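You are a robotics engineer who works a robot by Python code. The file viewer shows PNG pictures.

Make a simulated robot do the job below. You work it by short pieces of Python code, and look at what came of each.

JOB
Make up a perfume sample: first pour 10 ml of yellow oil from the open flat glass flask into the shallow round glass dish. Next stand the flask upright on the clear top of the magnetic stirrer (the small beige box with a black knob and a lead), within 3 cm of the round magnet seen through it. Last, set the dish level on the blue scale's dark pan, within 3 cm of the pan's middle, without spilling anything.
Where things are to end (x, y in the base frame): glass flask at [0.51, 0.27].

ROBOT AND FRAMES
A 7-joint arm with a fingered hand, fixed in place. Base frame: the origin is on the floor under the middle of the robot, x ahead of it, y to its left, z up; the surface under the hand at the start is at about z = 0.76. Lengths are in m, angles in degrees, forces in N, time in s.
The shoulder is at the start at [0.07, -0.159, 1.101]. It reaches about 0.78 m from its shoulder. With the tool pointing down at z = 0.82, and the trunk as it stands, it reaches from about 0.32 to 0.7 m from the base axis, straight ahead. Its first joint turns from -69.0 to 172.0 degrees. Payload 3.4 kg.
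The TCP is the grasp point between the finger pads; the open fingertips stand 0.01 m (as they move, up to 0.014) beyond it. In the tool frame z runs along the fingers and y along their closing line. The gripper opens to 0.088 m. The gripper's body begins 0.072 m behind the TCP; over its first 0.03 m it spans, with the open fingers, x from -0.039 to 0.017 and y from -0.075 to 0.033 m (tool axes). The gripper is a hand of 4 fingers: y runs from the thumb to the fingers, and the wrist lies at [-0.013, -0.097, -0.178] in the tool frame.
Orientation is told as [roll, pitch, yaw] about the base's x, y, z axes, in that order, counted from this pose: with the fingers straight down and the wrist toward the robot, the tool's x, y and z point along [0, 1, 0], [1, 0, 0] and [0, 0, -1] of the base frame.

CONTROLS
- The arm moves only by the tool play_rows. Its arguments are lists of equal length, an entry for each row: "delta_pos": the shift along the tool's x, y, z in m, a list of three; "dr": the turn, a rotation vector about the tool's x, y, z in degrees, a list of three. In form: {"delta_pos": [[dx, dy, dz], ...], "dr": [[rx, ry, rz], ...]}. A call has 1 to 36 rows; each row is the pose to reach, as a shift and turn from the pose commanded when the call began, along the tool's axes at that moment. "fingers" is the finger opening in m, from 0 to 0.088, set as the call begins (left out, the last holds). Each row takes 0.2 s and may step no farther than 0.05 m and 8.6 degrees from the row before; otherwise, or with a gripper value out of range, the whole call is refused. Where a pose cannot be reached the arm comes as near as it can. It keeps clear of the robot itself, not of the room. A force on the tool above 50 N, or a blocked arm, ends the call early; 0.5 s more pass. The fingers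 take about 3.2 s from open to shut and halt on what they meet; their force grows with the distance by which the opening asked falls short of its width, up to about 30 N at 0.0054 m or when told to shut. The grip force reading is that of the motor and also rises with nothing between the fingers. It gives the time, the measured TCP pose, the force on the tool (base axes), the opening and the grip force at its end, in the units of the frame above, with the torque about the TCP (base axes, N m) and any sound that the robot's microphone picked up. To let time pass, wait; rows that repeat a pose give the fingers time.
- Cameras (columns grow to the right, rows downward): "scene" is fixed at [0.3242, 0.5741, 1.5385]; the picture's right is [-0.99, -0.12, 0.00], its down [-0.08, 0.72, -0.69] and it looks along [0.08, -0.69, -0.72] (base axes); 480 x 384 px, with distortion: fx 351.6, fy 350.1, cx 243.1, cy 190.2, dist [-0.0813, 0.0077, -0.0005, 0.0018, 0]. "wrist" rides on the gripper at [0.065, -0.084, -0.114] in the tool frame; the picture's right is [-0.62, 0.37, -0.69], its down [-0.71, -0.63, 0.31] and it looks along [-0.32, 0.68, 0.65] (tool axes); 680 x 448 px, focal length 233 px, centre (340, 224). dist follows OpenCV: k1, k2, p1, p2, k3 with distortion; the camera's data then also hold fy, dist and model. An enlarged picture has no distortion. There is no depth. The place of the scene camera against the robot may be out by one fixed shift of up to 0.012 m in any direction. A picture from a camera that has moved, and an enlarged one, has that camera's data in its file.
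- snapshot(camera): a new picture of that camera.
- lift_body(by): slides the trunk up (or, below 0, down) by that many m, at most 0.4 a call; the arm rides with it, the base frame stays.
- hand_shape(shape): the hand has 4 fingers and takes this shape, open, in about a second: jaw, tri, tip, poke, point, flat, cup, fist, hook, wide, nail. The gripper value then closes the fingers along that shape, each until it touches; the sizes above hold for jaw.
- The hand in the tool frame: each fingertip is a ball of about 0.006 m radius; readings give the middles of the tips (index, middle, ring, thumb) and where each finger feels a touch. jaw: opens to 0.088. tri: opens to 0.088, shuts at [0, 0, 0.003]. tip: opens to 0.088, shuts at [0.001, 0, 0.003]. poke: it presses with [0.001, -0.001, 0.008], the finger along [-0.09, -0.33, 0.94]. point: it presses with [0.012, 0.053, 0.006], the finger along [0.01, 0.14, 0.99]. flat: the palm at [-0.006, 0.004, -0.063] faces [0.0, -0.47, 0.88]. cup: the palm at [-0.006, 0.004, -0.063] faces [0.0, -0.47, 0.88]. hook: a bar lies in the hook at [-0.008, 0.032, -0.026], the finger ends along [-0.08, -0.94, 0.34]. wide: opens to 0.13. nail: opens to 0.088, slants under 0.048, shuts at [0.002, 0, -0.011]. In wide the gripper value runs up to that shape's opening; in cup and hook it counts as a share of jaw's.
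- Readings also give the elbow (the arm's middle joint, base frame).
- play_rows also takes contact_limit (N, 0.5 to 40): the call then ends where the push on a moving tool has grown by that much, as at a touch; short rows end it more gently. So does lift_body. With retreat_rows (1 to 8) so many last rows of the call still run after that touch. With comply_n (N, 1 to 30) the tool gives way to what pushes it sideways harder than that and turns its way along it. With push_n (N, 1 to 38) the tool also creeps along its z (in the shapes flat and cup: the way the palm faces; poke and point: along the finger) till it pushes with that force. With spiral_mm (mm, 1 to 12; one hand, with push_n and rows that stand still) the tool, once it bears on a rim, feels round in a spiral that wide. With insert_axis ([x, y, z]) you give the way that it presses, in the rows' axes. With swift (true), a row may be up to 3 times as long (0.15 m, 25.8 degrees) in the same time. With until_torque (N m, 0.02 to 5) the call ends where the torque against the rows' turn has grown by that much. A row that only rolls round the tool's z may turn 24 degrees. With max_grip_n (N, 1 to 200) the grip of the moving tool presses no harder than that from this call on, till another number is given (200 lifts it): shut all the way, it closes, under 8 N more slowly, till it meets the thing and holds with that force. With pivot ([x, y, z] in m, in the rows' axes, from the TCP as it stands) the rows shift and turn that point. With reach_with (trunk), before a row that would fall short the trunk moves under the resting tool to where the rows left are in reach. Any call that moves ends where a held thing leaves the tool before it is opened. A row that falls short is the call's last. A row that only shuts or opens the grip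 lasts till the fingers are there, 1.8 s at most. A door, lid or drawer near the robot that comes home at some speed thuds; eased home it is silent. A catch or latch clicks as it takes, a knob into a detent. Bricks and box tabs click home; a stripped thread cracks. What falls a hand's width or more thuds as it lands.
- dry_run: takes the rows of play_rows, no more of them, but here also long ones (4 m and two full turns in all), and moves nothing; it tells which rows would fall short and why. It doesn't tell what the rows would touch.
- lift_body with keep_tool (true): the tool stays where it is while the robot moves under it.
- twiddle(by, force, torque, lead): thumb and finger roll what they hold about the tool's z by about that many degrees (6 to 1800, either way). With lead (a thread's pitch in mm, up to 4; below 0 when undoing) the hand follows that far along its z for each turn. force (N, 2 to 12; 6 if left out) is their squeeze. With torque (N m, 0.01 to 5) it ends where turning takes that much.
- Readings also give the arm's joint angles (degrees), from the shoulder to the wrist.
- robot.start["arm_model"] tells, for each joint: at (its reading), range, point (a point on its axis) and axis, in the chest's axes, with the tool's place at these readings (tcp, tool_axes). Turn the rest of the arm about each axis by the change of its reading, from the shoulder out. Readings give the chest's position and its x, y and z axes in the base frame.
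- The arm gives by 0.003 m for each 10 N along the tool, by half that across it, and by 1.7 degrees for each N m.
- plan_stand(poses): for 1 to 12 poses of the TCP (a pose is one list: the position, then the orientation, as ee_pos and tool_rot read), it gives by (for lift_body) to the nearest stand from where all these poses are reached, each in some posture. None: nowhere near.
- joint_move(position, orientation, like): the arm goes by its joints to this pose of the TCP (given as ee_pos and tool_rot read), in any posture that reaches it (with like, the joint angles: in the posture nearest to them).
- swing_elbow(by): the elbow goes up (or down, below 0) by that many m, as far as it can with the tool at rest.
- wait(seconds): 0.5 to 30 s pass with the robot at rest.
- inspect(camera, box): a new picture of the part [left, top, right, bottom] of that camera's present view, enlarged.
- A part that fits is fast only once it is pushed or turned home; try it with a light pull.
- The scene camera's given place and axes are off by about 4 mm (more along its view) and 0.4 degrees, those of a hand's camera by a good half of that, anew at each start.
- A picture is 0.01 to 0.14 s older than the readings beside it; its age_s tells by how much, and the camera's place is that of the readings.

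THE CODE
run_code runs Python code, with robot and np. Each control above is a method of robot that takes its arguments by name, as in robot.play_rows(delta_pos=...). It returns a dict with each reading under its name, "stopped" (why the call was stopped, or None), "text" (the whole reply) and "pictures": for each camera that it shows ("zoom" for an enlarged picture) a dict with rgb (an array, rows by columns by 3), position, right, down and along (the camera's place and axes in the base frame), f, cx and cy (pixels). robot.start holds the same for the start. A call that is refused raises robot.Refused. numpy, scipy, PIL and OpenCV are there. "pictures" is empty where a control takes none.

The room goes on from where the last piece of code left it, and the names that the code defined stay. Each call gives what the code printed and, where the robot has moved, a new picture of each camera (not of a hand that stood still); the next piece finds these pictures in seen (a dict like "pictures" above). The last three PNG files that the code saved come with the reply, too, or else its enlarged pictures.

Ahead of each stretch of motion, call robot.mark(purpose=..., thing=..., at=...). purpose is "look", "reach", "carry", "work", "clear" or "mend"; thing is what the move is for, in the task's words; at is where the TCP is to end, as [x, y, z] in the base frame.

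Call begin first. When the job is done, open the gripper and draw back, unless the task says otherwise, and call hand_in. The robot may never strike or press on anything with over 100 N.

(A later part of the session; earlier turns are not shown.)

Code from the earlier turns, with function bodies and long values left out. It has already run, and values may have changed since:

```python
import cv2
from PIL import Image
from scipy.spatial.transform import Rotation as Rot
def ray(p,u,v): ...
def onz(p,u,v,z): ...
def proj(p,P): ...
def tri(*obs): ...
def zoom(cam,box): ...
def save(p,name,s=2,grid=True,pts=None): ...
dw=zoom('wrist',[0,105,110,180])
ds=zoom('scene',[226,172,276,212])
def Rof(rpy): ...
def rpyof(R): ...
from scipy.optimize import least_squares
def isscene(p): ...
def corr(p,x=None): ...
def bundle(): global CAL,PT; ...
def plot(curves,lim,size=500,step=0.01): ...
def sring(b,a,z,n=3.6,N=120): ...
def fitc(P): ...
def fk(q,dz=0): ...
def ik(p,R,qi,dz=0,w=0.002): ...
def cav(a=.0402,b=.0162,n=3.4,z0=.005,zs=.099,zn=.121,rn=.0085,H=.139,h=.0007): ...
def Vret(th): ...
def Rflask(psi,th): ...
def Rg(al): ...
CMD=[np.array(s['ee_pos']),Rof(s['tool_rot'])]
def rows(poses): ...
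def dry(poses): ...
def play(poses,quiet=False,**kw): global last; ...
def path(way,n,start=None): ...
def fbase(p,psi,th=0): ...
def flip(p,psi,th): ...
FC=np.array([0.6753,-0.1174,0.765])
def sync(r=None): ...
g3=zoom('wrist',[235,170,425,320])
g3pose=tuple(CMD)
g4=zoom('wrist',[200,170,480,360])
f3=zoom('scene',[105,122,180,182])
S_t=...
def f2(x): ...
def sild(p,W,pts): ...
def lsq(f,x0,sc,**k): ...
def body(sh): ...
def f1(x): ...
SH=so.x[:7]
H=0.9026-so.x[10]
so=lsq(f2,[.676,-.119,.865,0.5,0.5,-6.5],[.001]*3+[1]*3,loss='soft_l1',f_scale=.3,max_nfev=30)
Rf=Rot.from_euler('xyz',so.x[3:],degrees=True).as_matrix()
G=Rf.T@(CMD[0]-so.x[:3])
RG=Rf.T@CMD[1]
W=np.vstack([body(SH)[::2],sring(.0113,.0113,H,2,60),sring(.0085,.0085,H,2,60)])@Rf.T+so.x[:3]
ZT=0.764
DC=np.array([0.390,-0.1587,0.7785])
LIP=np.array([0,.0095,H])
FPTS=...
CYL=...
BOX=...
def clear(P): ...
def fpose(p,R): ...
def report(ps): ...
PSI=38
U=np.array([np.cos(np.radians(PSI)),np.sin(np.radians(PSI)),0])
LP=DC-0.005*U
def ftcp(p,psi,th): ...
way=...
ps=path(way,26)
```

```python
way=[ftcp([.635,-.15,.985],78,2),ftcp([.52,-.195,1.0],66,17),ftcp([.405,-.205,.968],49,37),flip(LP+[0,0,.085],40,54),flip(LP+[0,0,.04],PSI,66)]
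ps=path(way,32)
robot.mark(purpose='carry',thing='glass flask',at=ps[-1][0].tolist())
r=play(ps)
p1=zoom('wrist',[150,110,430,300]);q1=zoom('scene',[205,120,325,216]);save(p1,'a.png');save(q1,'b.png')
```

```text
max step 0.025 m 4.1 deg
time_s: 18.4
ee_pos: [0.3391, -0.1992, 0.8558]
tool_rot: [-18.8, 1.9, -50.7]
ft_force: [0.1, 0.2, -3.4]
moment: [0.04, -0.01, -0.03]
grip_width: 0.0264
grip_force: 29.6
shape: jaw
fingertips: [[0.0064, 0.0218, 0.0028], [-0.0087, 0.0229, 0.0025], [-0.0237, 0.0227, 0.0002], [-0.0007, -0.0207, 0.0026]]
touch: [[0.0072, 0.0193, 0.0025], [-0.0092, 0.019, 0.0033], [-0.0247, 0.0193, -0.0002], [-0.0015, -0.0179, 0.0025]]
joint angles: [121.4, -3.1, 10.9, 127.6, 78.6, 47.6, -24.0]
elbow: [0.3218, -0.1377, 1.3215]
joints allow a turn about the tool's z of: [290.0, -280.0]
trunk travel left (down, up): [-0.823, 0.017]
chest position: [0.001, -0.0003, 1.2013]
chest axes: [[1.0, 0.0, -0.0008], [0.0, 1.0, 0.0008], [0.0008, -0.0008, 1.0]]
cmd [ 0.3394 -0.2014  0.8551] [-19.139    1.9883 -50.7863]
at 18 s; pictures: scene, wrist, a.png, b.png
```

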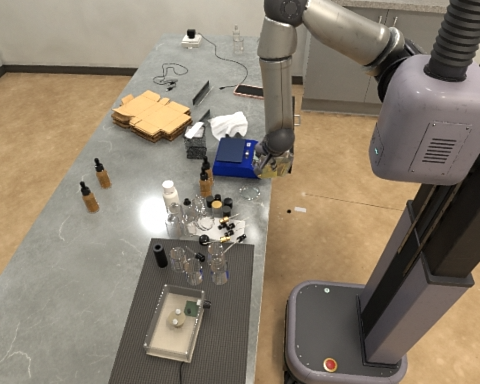

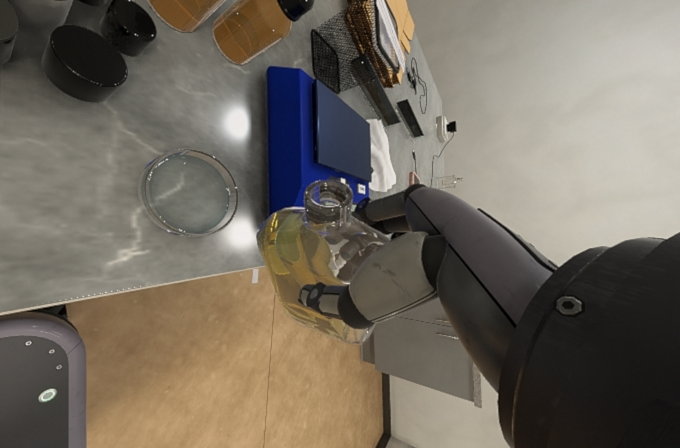

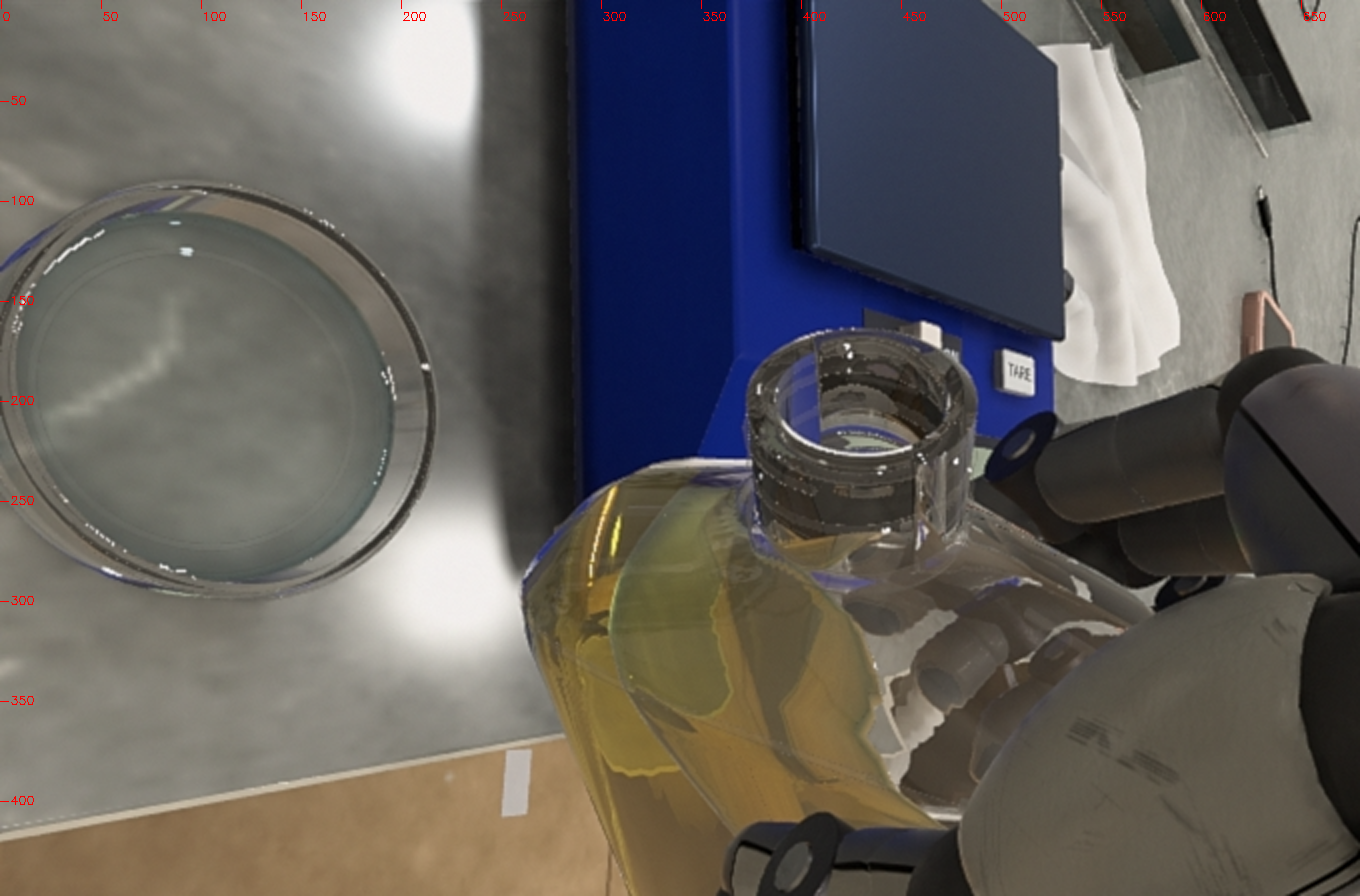

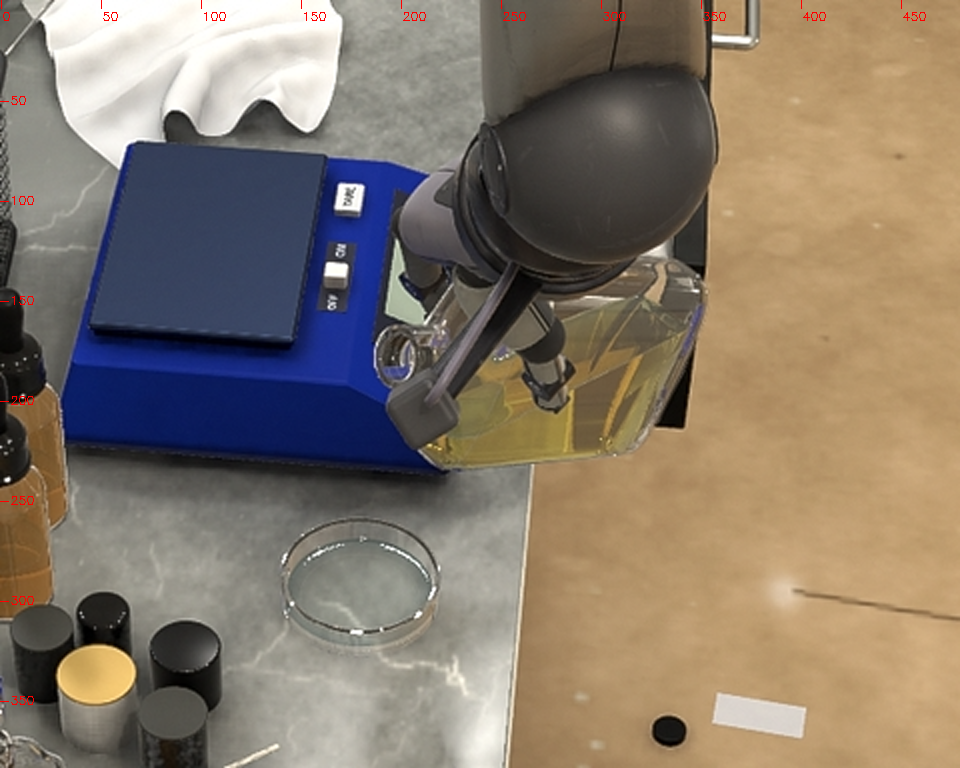

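```python
sync()
d1=zoom('wrist',[108,138,272,246]);g5=zoom('wrist',[235,170,425,320]);q2=zoom('scene',[240,145,300,193])
save(d1,'a.png');
b,Rf=fpose(*CMD);W=np.vstack([body(SH)[::2],sring(.0113,.0113,H,2,60),sring(.0085,.0085,H,2,60)])@Rf.T+b
save(corr(g5),'b.png',pts=W);save(corr(q2),'c.png',pts=W);print(b+Rf@LIP)
```

```text
[ 0.3857 -0.1596  0.8711]
at 18 s; pictures: a.png, b.png, c.png
```

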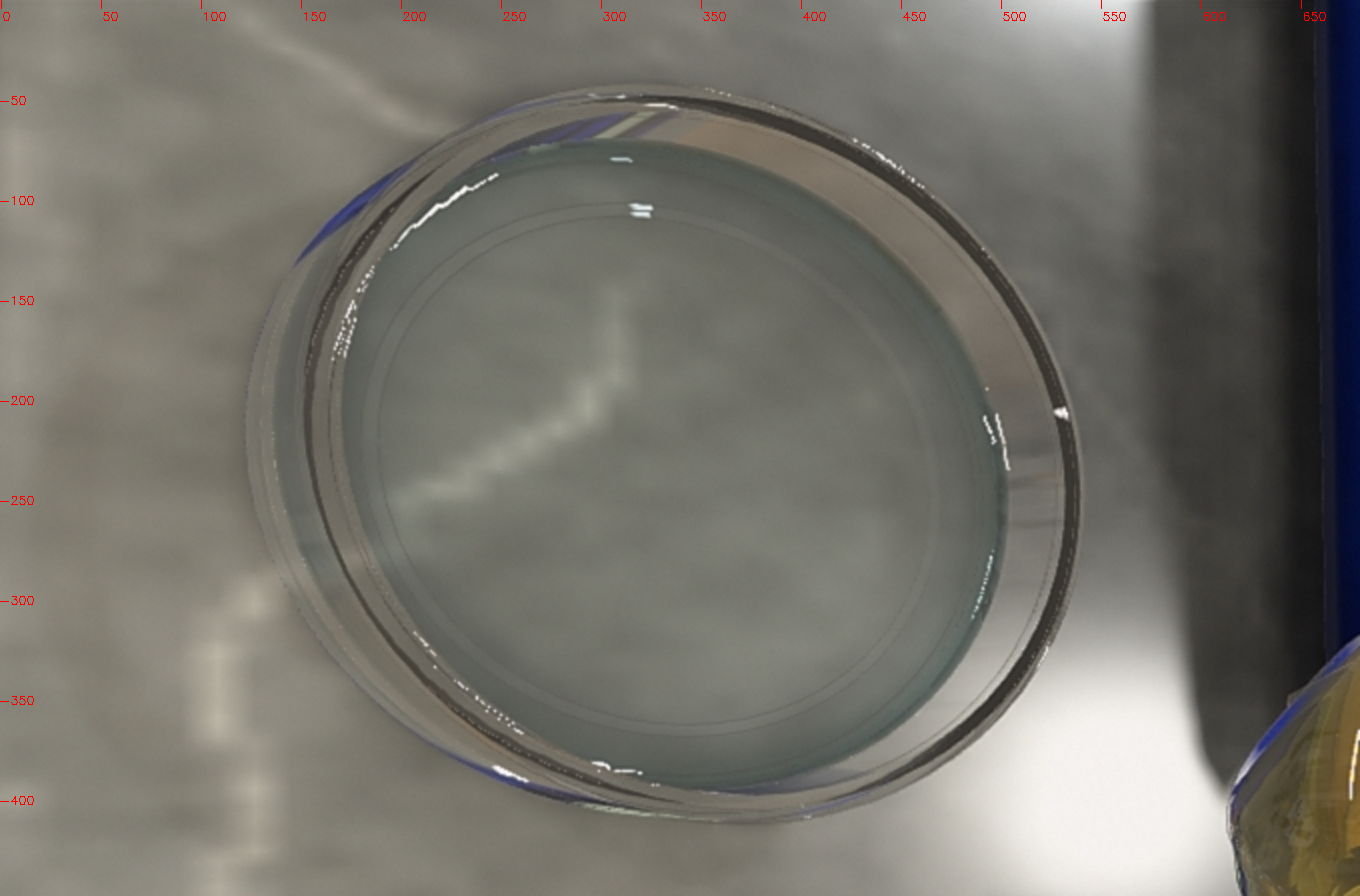

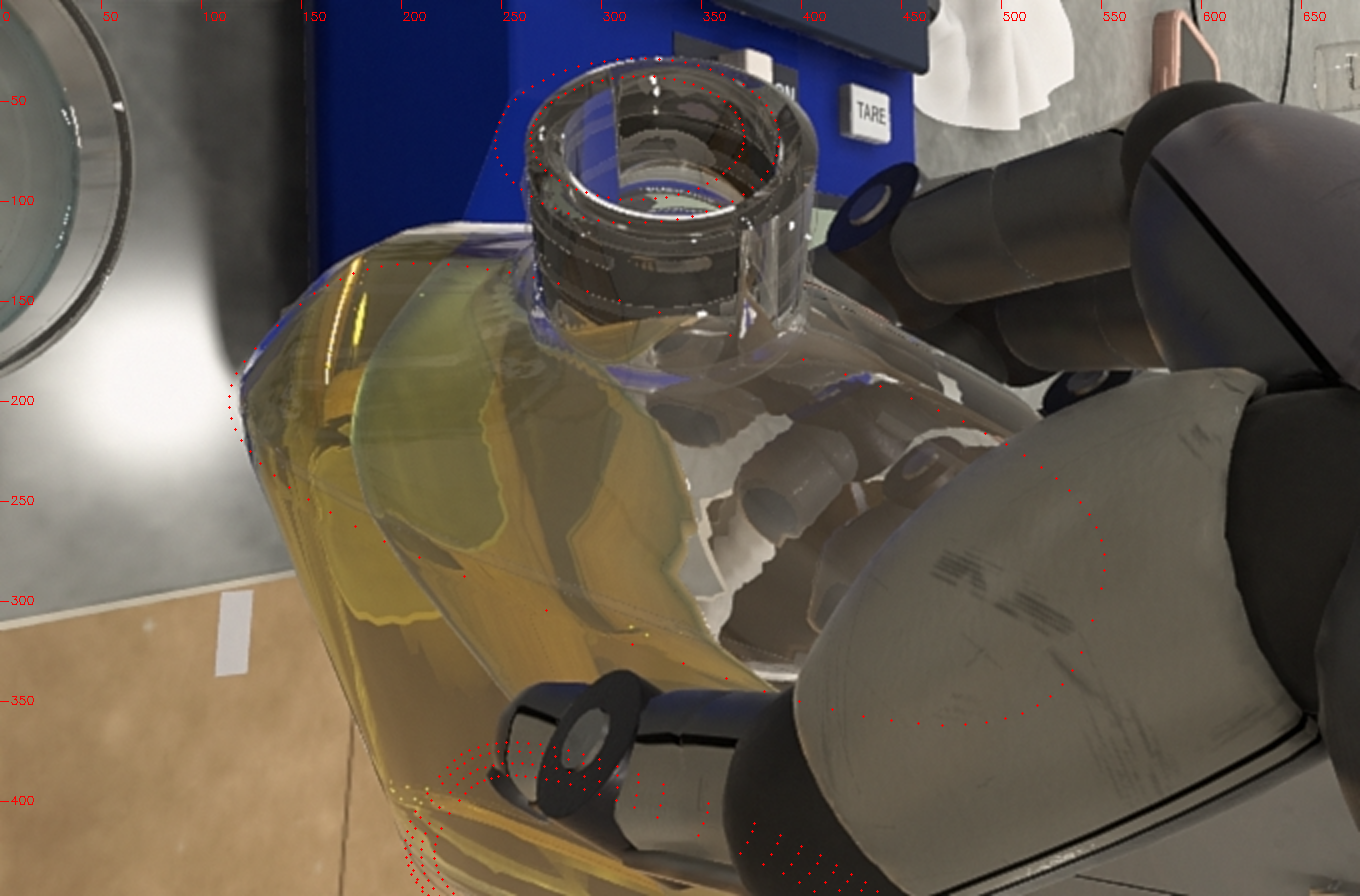

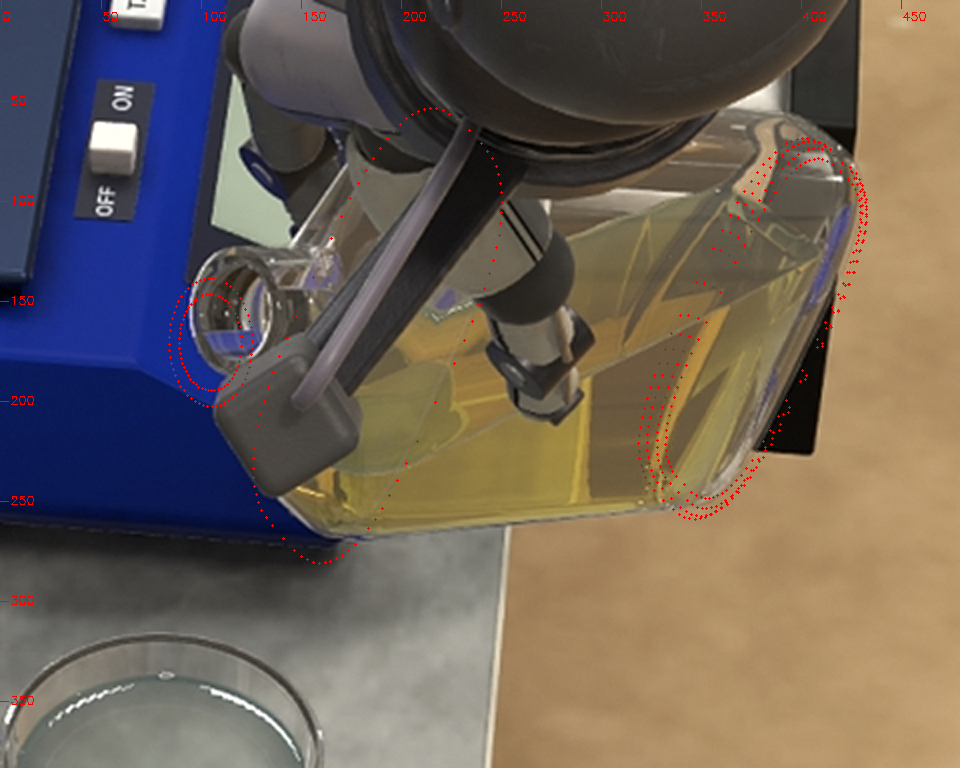

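```python
def circd(p,pts,c,r_,n=np.array([0,0,1.])):
    o=[]
    for u,v in np.array(pts)/2-.25:
        a,d=ray(corr(p),u,v);X=a+d*((c-a)@n)/(d@n);o.append((np.linalg.norm(X-c)-r_)*1000)
    return np.array(o)
rim1=[(600,85),(700,88),(800,113),(900,166),(980,245),(1040,340),(1075,440),(1082,510),(1070,600),(1035,675),(980,738),(900,790),(830,814),(303,400),(330,285),(400,195),(319,520),(370,640),(450,725)]
liq1=[(600,139),(680,145),(760,170),(850,222),(930,305),(985,405),(1007,490),(1003,560),(975,640),(920,710),(850,757),(780,782),(700,790)]
so=lsq(lambda x:circd(d1,rim1,x,.0307),DC,[.001]*3);print('rim',so.x,so.fun.round(1));c1=so.x
so=lsq(lambda x:circd(d1,rim1[:13],x,.0307),DC,[.001]*3);print('rim far only',so.x,so.fun.round(1));c1b=so.x
for c in(c1,c1b):
    so=lsq(lambda x:circd(d1,liq1,c-[0,0,x[0]],x[1]),[.01,.028],[.001]*2);print('liq',so.x*1000,so.fun.round(1))
base1=[(247,420),(262,330),(256,510),(290,610),(350,690),(430,748)]
so=lsq(lambda x:circd(d1,base1,c1b-[0,0,x[0]],x[1]),[.013,.029],[.001]*2);print('base',so.x*1000,so.fun.round(1))
liqw=[(247,415),(270,345),(330,290),(420,252),(540,236),(650,247),(780,283),(900,345),(990,435),(1030,515)]
so=lsq(lambda x:circd(dw,liqw,np.array([.3903,-.1585,.7785-x[0]]),x[1]),[.01,.028],[.001]*2);print('liq w',so.x*1000,so.fun.round(1))
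liqs=[(288,410),(310,355),(380,308),(465,293),(550,308),(610,350),(636,410)]
so=lsq(lambda x:circd(ds,liqs,np.array([.38985,-.15865,.7785-x[0]]),x[1]),[.01,.028],[.001]*2);print('liq s',so.x*1000,so.fun.round(1))
m5=[(526,145),(545,103),(600,67),(660,58),(730,68),(790,105),(817,155)]
m3=[(517,128),(535,90),(595,53),(660,43),(720,52),(780,85),(803,128)]
for p,m,(P,R) in((g3,m3,g3pose),(g5,m5,CMD)):
    b,Rf=fpose(P,R);so=lsq(lambda x:circd(p,m,x,.0113,Rf[:,2]),b+Rf@[0,0,H],[.001]*3);print('mouth',so.x,Rf.T@(so.x-b),so.fun.round(1))
```

```text
rim [ 0.3924 -0.1568  0.7758] [ 0.3  0.2  0.4  0.4 -0.1 -0.4 -0.2 -0.1  0.1  0.1 -0.  -0.1 -0.1 -0.2 -0.3 -0.8 -0.1  0.5  0.5]
rim far only [ 0.3923 -0.1561  0.7767] [-0.1 -0.   0.2  0.3 -0.2 -0.4 -0.1  0.   0.3  0.2  0.  -0.1 -0.2]
liq [ 8.3236 27.8708] [ 0.3  0.3  0.1 -0.  -0.4 -0.3  0.2  0.2  0.2  0.  -0.1 -0.1 -0.3]
liq [ 8.0045 27.7431] [ 0.1  0.1 -0.  -0.2 -0.5 -0.3  0.3  0.3  0.3  0.2  0.  -0.  -0.2]
base [13.0912 29.6584] [-0.3 -0.2 -0.3  0.2  0.4  0.1]
liq w [ 8.1483 27.2708] [ 0.3 -0.  -0.2  0.1  0.4  0.2 -0.1 -0.4 -0.7  0.3]
liq s [ 8.453  27.7531] [-0.2 -0.1 -0.4 -0.2  0.4  0.4  0.1]
mouth [ 0.6752 -0.1187  1.0006] [0.0011 0.0003 0.1391] [ 0.1 -0.2  0.1  0.2 -0.  -0.2  0.1]
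mouth [ 0.382  -0.1618  0.883 ] [-0.0005 -0.0031  0.1399] [-0.1 -0.2  0.3  0.2 -0.1 -0.5  0.4]
at 18 s; pictures: none, as the robot has not moved
```

```python
G0,RG0=G.copy(),RG.copy()
dR=Rot.from_euler('x',2.9,degrees=True).as_matrix()
RG=dR.T@RG0
Mt=RG0.T@(np.array([-0.0005,-0.0031,0.1399])-G0)   # mouth in the tool frame
G=np.array([0,0,H])-RG@Mt;print(G,Mt)
def cav(h=.0007,z0=.005,zs=.101,zn=.123,rn=.0085):
    x,y,z=np.meshgrid(np.arange(-.02+h/2,.02,h),np.arange(-.045+h/2,.045,h),np.arange(z0+h/2,H,h),indexing='ij')
    zz=np.minimum(z,zs);a=.038+.0045*zz/.1;b=.0147+.003*zz/.1
    u=np.clip((z-zs)/(zn-zs),0,1)**1.4;A=a+(rn-a)*u;B=b+(rn-b)*u;N=3.2+(2-3.2)*u
    m=np.abs(x/B)**N+np.abs(y/A)**N<=1;j=np.random.default_rng(0).uniform(-h/2,h/2,(2,m.sum()))
    return y[m]+j[0],z[m]+j[1],h**3*1e6
cy_,cz_,dv=cav();V0=(cz_<.0555).sum()*dv;print('V0',V0)
def Vret(th):
    t=np.radians(th);return ((-cy_*np.sin(t)+cz_*np.cos(t))<(-.0085*np.sin(t)+H*np.cos(t))).sum()*dv
print([(t,round(float(Vret(t)),1)) for t in range(78,96,2)])
from scipy.ndimage import map_coordinates,gaussian_filter1d
DCw=np.array([0.3923,-0.1562,0.7767])
def rin(d): return 0.0286-0.1*np.clip(d,0,1)
def unwrap(p,c,span=70,d0=-.005,d1_=.013,res=.00005):
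    q=corr(p);az0=np.arctan2(*(c-q['position'])[1::-1]);az=az0+np.radians(np.arange(-span,span+.01,.25));d=np.arange(d0,d1_,res)
    A,D=np.meshgrid(az,d);P=np.stack([c[0]+rin(D)*np.cos(A),c[1]+rin(D)*np.sin(A),c[2]-D],-1).reshape(-1,3)
    uv=proj(q,P);im=np.stack([map_coordinates(p['rgb'][...,k].astype(float),[uv[:,1],uv[:,0]],order=1) for k in range(3)],-1).reshape(*A.shape,3)
    return im,d
def uimg(p,c):
    im,d=unwrap(p,c);im=np.clip(im*1.4,0,255).astype(np.uint8).copy()
    for m in range(-4,13):
        y=int(round((m/1000-d[0])/.00005));cv2.putText(im,str(m),(0,y+4),0,.4,(255,0,0))
        for x in range(40,560,80): cv2.line(im,(x-3,y),(x+3,y),(255,0,0))
    return im
Image.fromarray(np.hstack([uimg(d1,DCw),uimg(ds,np.array([.38985,-.15865,.7785]))])).save('a.png')
LP=DCw-0.005*U;LP[2]=0.828
ps=path([flip(LP+[0,0,.003],PSI,79)],12);report(ps[-1:]+[flip(LP,PSI,84),flip(LP,PSI,90),flip(LP-[0,0,.003],PSI,88)])
```

```text
[ 0.003  -0.0018  0.076 ] [ 0.0451 -0.0027 -0.044 ]
V0 111.119995
[(78, 157.6), (80, 147.4), (82, 137.3), (84, 127.3), (86, 117.4), (88, 107.5), (90, 97.7), (92, 87.9), (94, 78.2)]
max step 0.003 m 1.9 deg
1 [ 0.34  -0.201  0.83 ] tilt 79.0 lip [ 0.388 -0.159  0.831] ('dish', 0.01) cam ('caps', 0.105)
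2 [ 0.34  -0.201  0.833] tilt 84.0 lip [ 0.388 -0.159  0.828] ('dish', 0.012) cam ('caps', 0.097)
3 [ 0.341 -0.2    0.839] tilt 90.0 lip [ 0.388 -0.159  0.828] ('dish', 0.017) cam ('caps', 0.09)
4 [ 0.34  -0.201  0.834] tilt 88.0 lip [ 0.388 -0.159  0.825] ('dish', 0.013) cam ('caps', 0.09)
at 18 s; pictures: a.png
```

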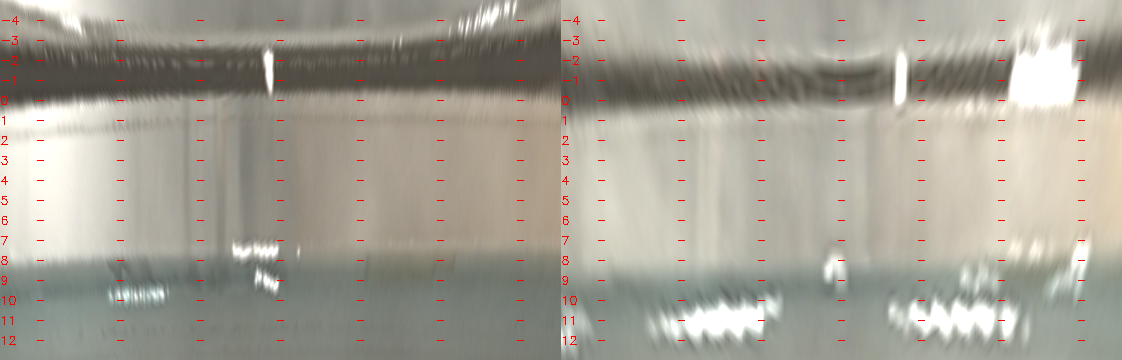

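```python
ps=path([flip(LP+[0,0,.002],PSI,80)],12)
robot.mark(purpose='work',thing='pour yellow oil from the glass flask into the glass dish',at=flip(LP,PSI,88)[0].tolist())
r=play(ps)
p2=zoom('wrist',[135,110,415,300]);q3=zoom('scene',[230,155,300,211]);g6=zoom('wrist',[235,170,425,320])
b,Rf=fpose(np.array(r['ee_pos']),Rof(r['tool_rot']));L=b+Rf@LIP;print(L)
drop=np.array([[L[0],L[1],z] for z in np.linspace(.7685,L[2],20)]);ring=sring(.0307,.0307,0,2,60)+DCw
save(corr(p2),'a.png',pts=np.vstack([drop,ring,DCw-[0,0,.008]]));save(q3,'b.png');save(g6,'c.png')
```

```text
max step 0.003 m 2.0 deg
time_s: 21.4
ee_pos: [0.3409, -0.2012, 0.8298]
tool_rot: [-36.3, 2.4, -51.4]
ft_force: [0.1, 0.3, -2.3]
moment: [0.05, -0.09, -0.01]
grip_width: 0.0266
grip_force: 30.5
shape: jaw
fingertips: [[0.0037, 0.0217, 0.0031], [-0.0102, 0.0215, 0.0031], [-0.0236, 0.022, -0.0004], [0.0009, -0.0212, 0.002]]
touch: [[0.0038, 0.0193, 0.0034], [-0.0087, 0.0191, 0.0031], [-0.0225, 0.0185, -0.0006], [0.0009, -0.0174, 0.0026]]
joint angles: [110.7, -5.5, 12.9, 111.4, 98.9, 58.0, -49.8]
elbow: [0.3385, -0.1264, 1.2747]
joints allow a turn about the tool's z of: [280.0, -270.0]
trunk travel left (down, up): [-0.823, 0.017]
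chest position: [0.0011, -0.0003, 1.2013]
chest axes: [[1.0, 0.0, -0.0009], [0.0, 1.0, 0.0008], [0.0009, -0.0008, 1.0]]
cmd [ 0.3398 -0.201   0.8302] [-36.0486   2.2553 -51.4169]
[ 0.3894 -0.1595  0.8293]
at 22 s; pictures: scene, wrist, a.png, b.png, c.png
```

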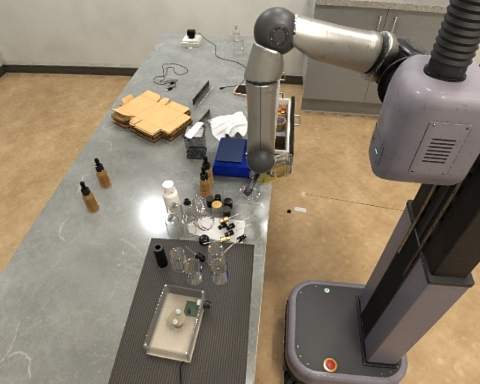

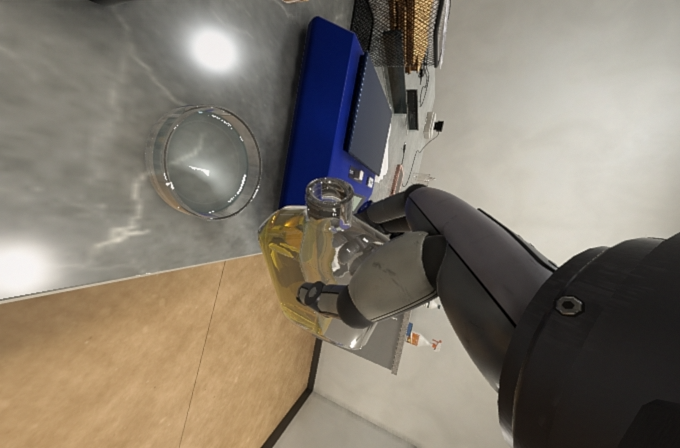

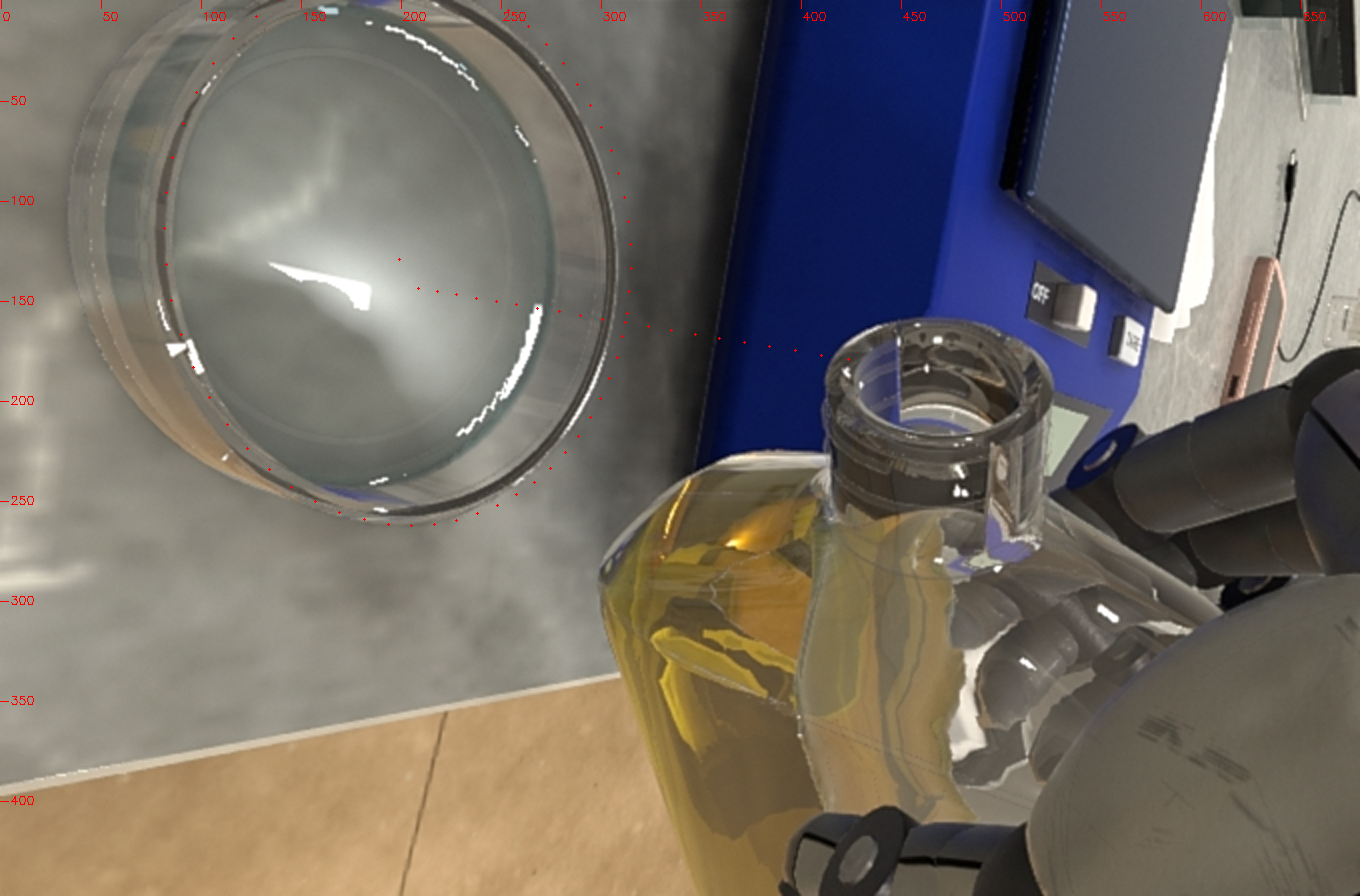

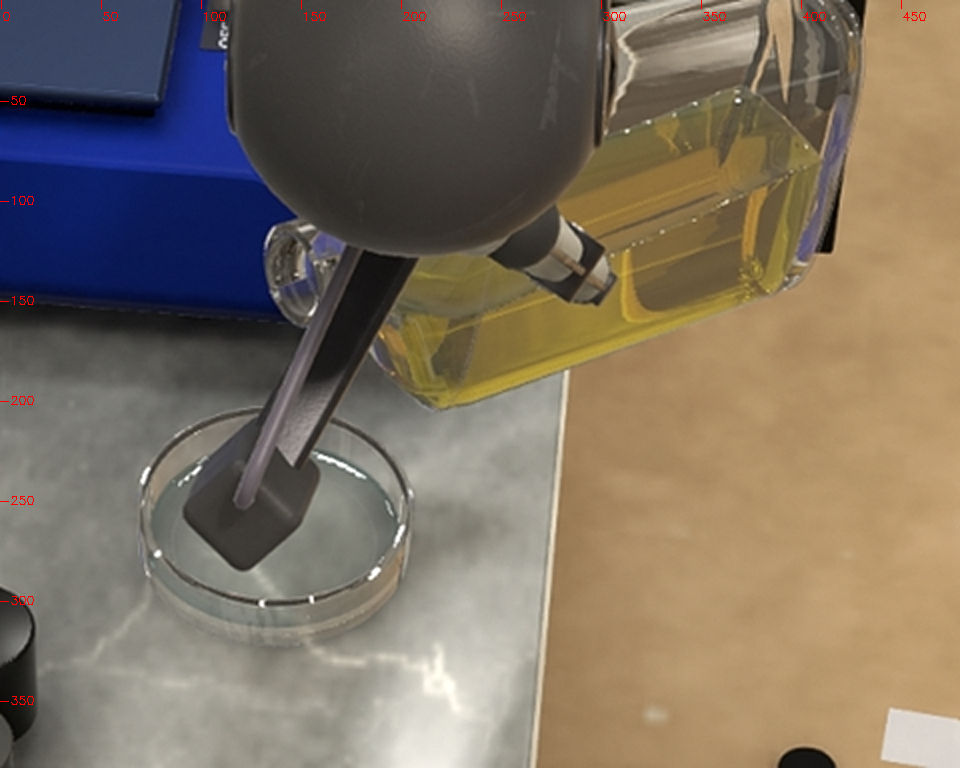

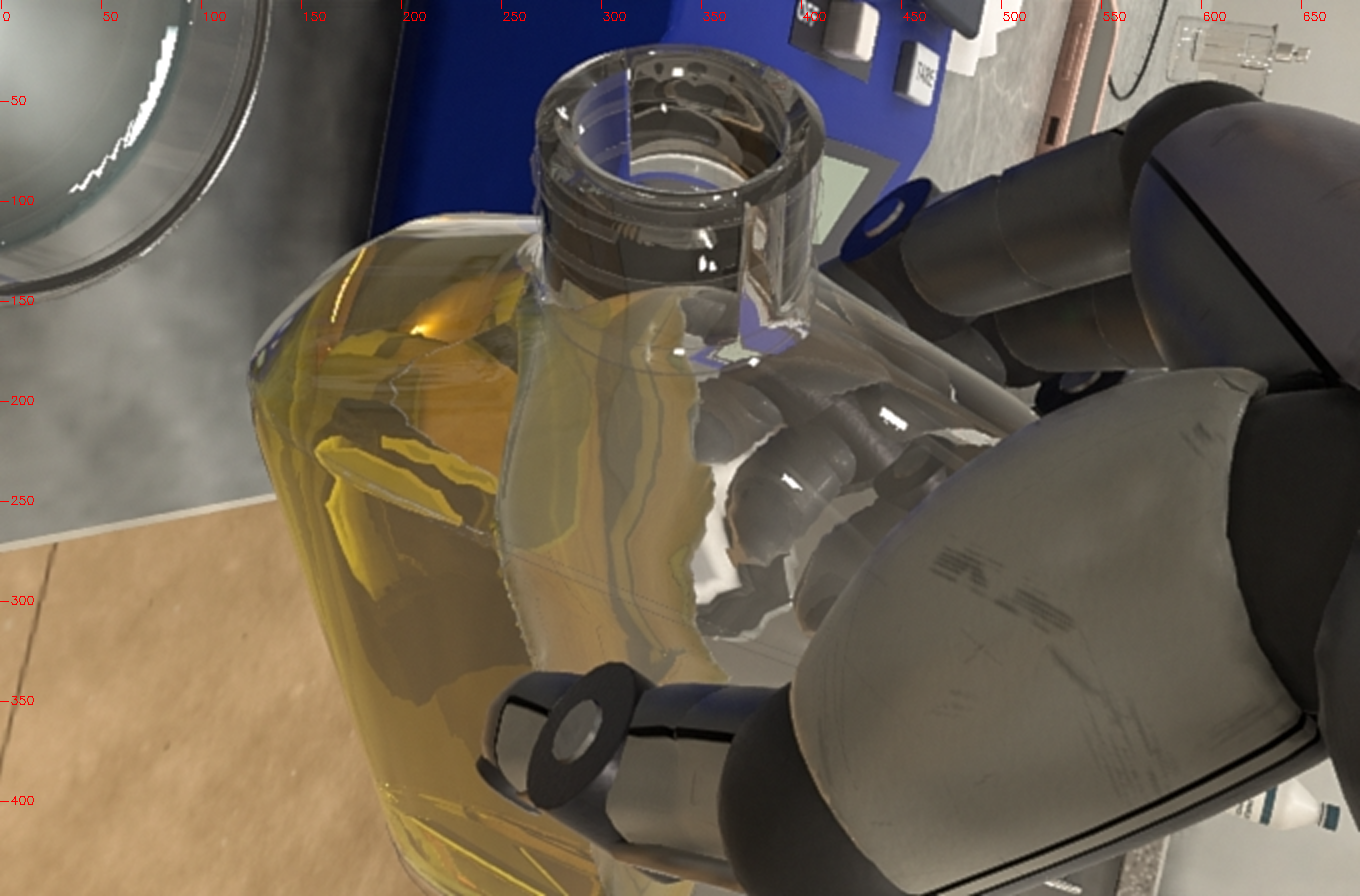

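```python
sync()
DB=[125,90,355,242]
def samp(p,P):
    uv=proj(corr(p),P.reshape(-1,3));return np.stack([map_coordinates(p['rgb'][...,k].astype(np.float32),[uv[:,1],uv[:,0]],order=1) for k in range(3)],-1).reshape(*P.shape[:-1],3),uv.reshape(*P.shape[:-1],2)
def rimfit(p,c,w=.003,RD=.0296):
    q=corr(p);c=np.array(c)
    for it,ww in enumerate((w,.0013)):
        A,Rr=np.meshgrid(np.radians(np.arange(0,360,3.)),RD+np.arange(-ww-.001,ww+.001,.0001),indexing='ij')
        P=np.stack([c[0]+Rr*np.cos(A),c[1]+Rr*np.sin(A),np.full(A.shape,c[2])],-1)
        g=np.minimum(samp(p,P)[0].mean(-1),135);g=gaussian_filter1d(g,3.5,axis=1,order=2)[:,10:-10];k=g.argmax(1)+10;wt=g.max(1);wt=np.clip(wt/np.median(wt),0,1.3)
        D=P[np.arange(len(k)),k]-q['position']
        def f(x):
            X=q['position']+D*((x[2]-q['position'][2])/D[:,2])[:,None];return (np.hypot(X[:,0]-x[0],X[:,1]-x[1])-RD)*1000*wt
        so=lsq(f,c,[.001]*3,loss='soft_l1',f_scale=.2,max_nfev=15);c=so.x
    return c,np.median(np.abs(so.fun))
d2=zoom('wrist',DB)
c2,e=rimfit(d2,DCw-[0,0,.003]);c2,e=rimfit(d2,c2);print(c2,e)
print(rimfit(d1,DCw))
m6=[(535,130),(555,88),(610,53),(670,44),(740,55),(800,90),(825,138)]
b,Rf=fpose(*CMD);so=lsq(lambda x:circd(g6,m6,x,.0113,Rf[:,2]),b+Rf@[0,0,H],[.001]*3);print('mouth',so.x,Rf.T@(so.x-b),so.fun.round(1),'lip',so.x+Rf@[0,.0095,0])
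print('tri mouth',tri((corr(g6),340,63),(corr(q3),146,137)))
save(corr(d2),'a.png',pts=sring(.0296,.0296,0,2,60)+c2);Image.fromarray(uimg(d2,c2)).save('b.png')
im,d=unwrap(d2,c2,span=50);pr=np.median(im,1);print(np.c_[d*1000,pr][::8].round(1))
```

```text
[ 0.3919 -0.1565  0.7741] 0.3821501738273255
(array([ 0.3926, -0.1564,  0.7755]), np.float64(0.1381662347347704))
mouth [ 0.3889 -0.1609  0.8394] [ 0.0008 -0.0007  0.1393] [ 0.1 -0.3  0.   0.2  0.  -0.2  0.1] lip [ 0.3901 -0.1599  0.8301]
tri mouth (array([ 0.3889, -0.176 ,  0.8322]), [0.0005, 0.0005])
[[ -5.   73.5  72.6  69.2]
 [ -4.6  75.3  74.9  71.6]
 [ -4.2  76.3  76.3  73.2]
 [ -3.8  78.5  77.7  75.1]
 [ -3.4  80.5  80.4  76.6]
 [ -3.   82.4  82.4  78.4]
 [ -2.6  83.4  83.   78.9]
 [ -2.2 102.6 100.8  94.6]
 [ -1.8 101.1  99.2  93.4]
 [ -1.4  60.2  57.   51.4]
 [ -1.   62.1  58.8  52.8]
 [ -0.6  66.2  62.6  56.5]
 [ -0.2  58.   54.8  48.9]
 [  0.2  92.4  88.3  81.7]
 [  0.6  99.5  95.1  87.9]
 [  1.   99.1  94.6  87.2]
 [  1.4  99.5  95.4  87.2]
 [  1.8  99.2  95.7  87.8]
 [  2.2  97.1  94.3  87.3]
 [  2.6  97.3  94.1  87.6]
 [  3.   96.6  94.   87. ]
 [  3.4  96.7  94.8  87.2]
 [  3.8  97.   95.8  88.1]
 [  4.2  98.5  96.   88.7]
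 [  4.6  99.2  96.1  89.1]
 [  5.   99.6  97.1  89.7]
 [  5.4 100.2  97.9  90.7]
 [  5.8 101.   98.9  91.6]
 [  6.2 103.   99.7  92.8]
 [  6.6 104.2 100.9  93.2]
 [  7.  105.4 101.9  93.6]
 [  7.4 106.6 102.1  93.2]
 [  7.8 106.  103.   94.4]
 [  8.2  99.6  98.7  91. ]
 [  8.6  89.1  91.7  86.1]
 [  9.   79.3  85.   80.1]
 [  9.4  77.4  83.3  79.1]
 [  9.8  81.5  86.5  81.8]
 [ 10.2  84.1  89.   83.6]
 [ 10.6  86.   90.5  85. ]
 [ 11.   87.   90.8  85. ]
 [ 11.4  88.   90.8  85.1]
 [ 11.8  88.   90.2  84.6]
 [ 12.2  89.7  91.4  85.9]
 [ 12.6  89.   90.2  85. ]]
at 22 s; pictures: a.png, b.png
```

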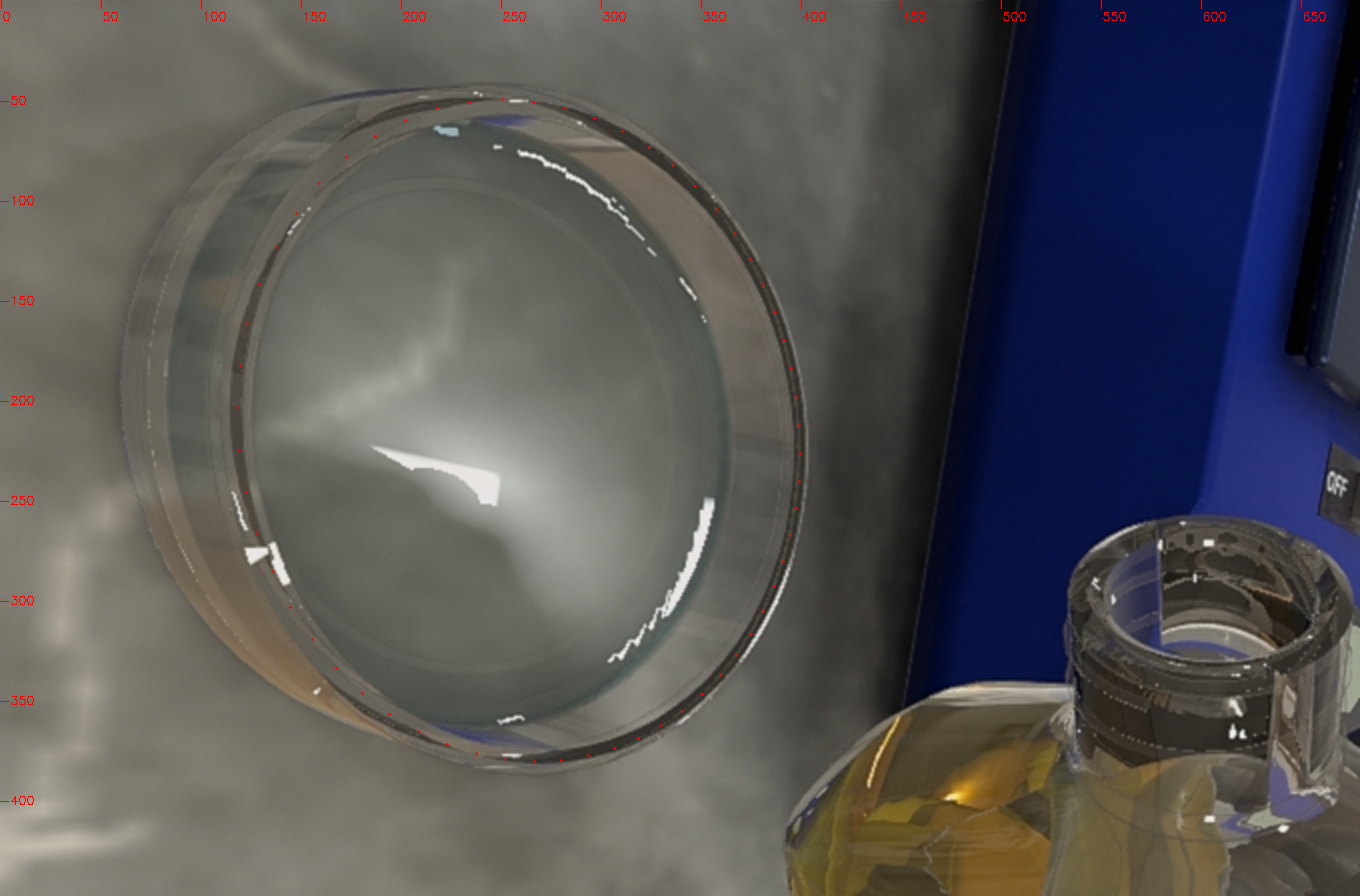

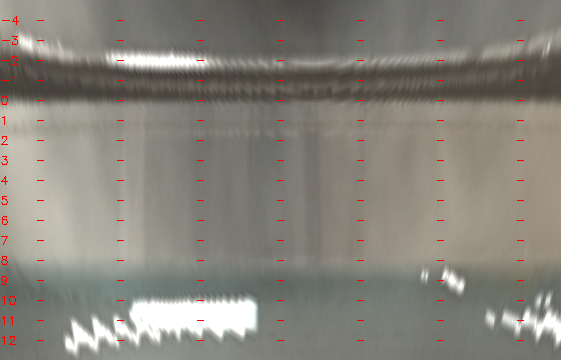

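```python
import time
cD=c2.copy()
def level(p,refit=True):
    global cD
    if refit: cD,_=rimfit(p,cD,w=.002)
    im,d=unwrap(p,cD,span=60);pr=np.median(im,1);d=d*1000
    g=gaussian_filter1d(pr.mean(1),3,order=1);m=(d>-1.2)&(d<1.2);top=d[m][g[m].argmax()]
    gi=np.median(gaussian_filter1d(np.minimum(im,150),5,axis=0,order=1),1);g=np.linalg.norm(np.minimum(gi,0),axis=1);m=(d>2.0)&(d<9.2);k=g[m].argmax()
    return d[m][k]-top,g[m][k],pr[m][k:][min(14,m.sum()-k-1)]
L0=level(d2)[0];print('L0',level(d2))
def ml(l): return (L0-l)*np.pi*(rin((L0+l)/2000)*1000)**2/1000
TH=80.;LIPP=LP+[0,0,.002]
CMD[:]=flip(LIPP,PSI,TH)
def tilt(th,n,dz=0,quiet=True):
    global TH,LIPP
    ps=[flip(LIPP+[0,0,dz*u],PSI,TH+(th-TH)*u) for u in (1-np.cos(np.pi*np.arange(1,n+1)/n))/2]
    r=play(ps,quiet=quiet);TH=th;LIPP=LIPP+[0,0,dz];print('tilt',th,r['time_s'],r['ee_pos'],r['tool_rot'],r['stopped']);return r
HIST=[]
def watch(nmin=3,nmax=25,goal=9.6):
    hs_=[]
    for i in range(nmax):
        r=robot.inspect(camera='wrist',box=DB);p=r['pictures']['zoom'];l,g,col=level(p,refit=(i==0));v=ml(l);hs_.append(v);HIST.append((TH,v,p))
        print(i,r.get('time_s'),'level %.2f  ml %.1f  g %.2f'%(l,v,g),col.round())
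        rate=max(0,hs_[-1]-hs_[-2]) if i else 0
        if v+2*rate>=goal: tilt(TH-5,2);return 'back'
        if i>=nmin-1 and abs(hs_[-1]-hs_[-nmin])<0.2: return 'still'
tilt(84,8,dz=-.004);print(watch())
save(HIST[-1][2],'a.png');g7=zoom('wrist',[235,170,425,320]);save(g7,'b.png')
```

```text
L0 (np.float64(8.49999999999995), np.float64(1.756289094113183), array([77.4846, 83.1855, 78.6345]))
tilt 84 24.0 [0.3404, -0.2017, 0.83] [-40.2, 2.3, -51.6] None
0 None level 8.45  ml 0.1  g 1.81 [83. 88. 84.]
1 None level 8.45  ml 0.1  g 1.77 [81. 87. 82.]
2 None level 8.45  ml 0.1  g 1.74 [79. 85. 81.]
still
at 25 s; pictures: scene, wrist, a.png, b.png
```

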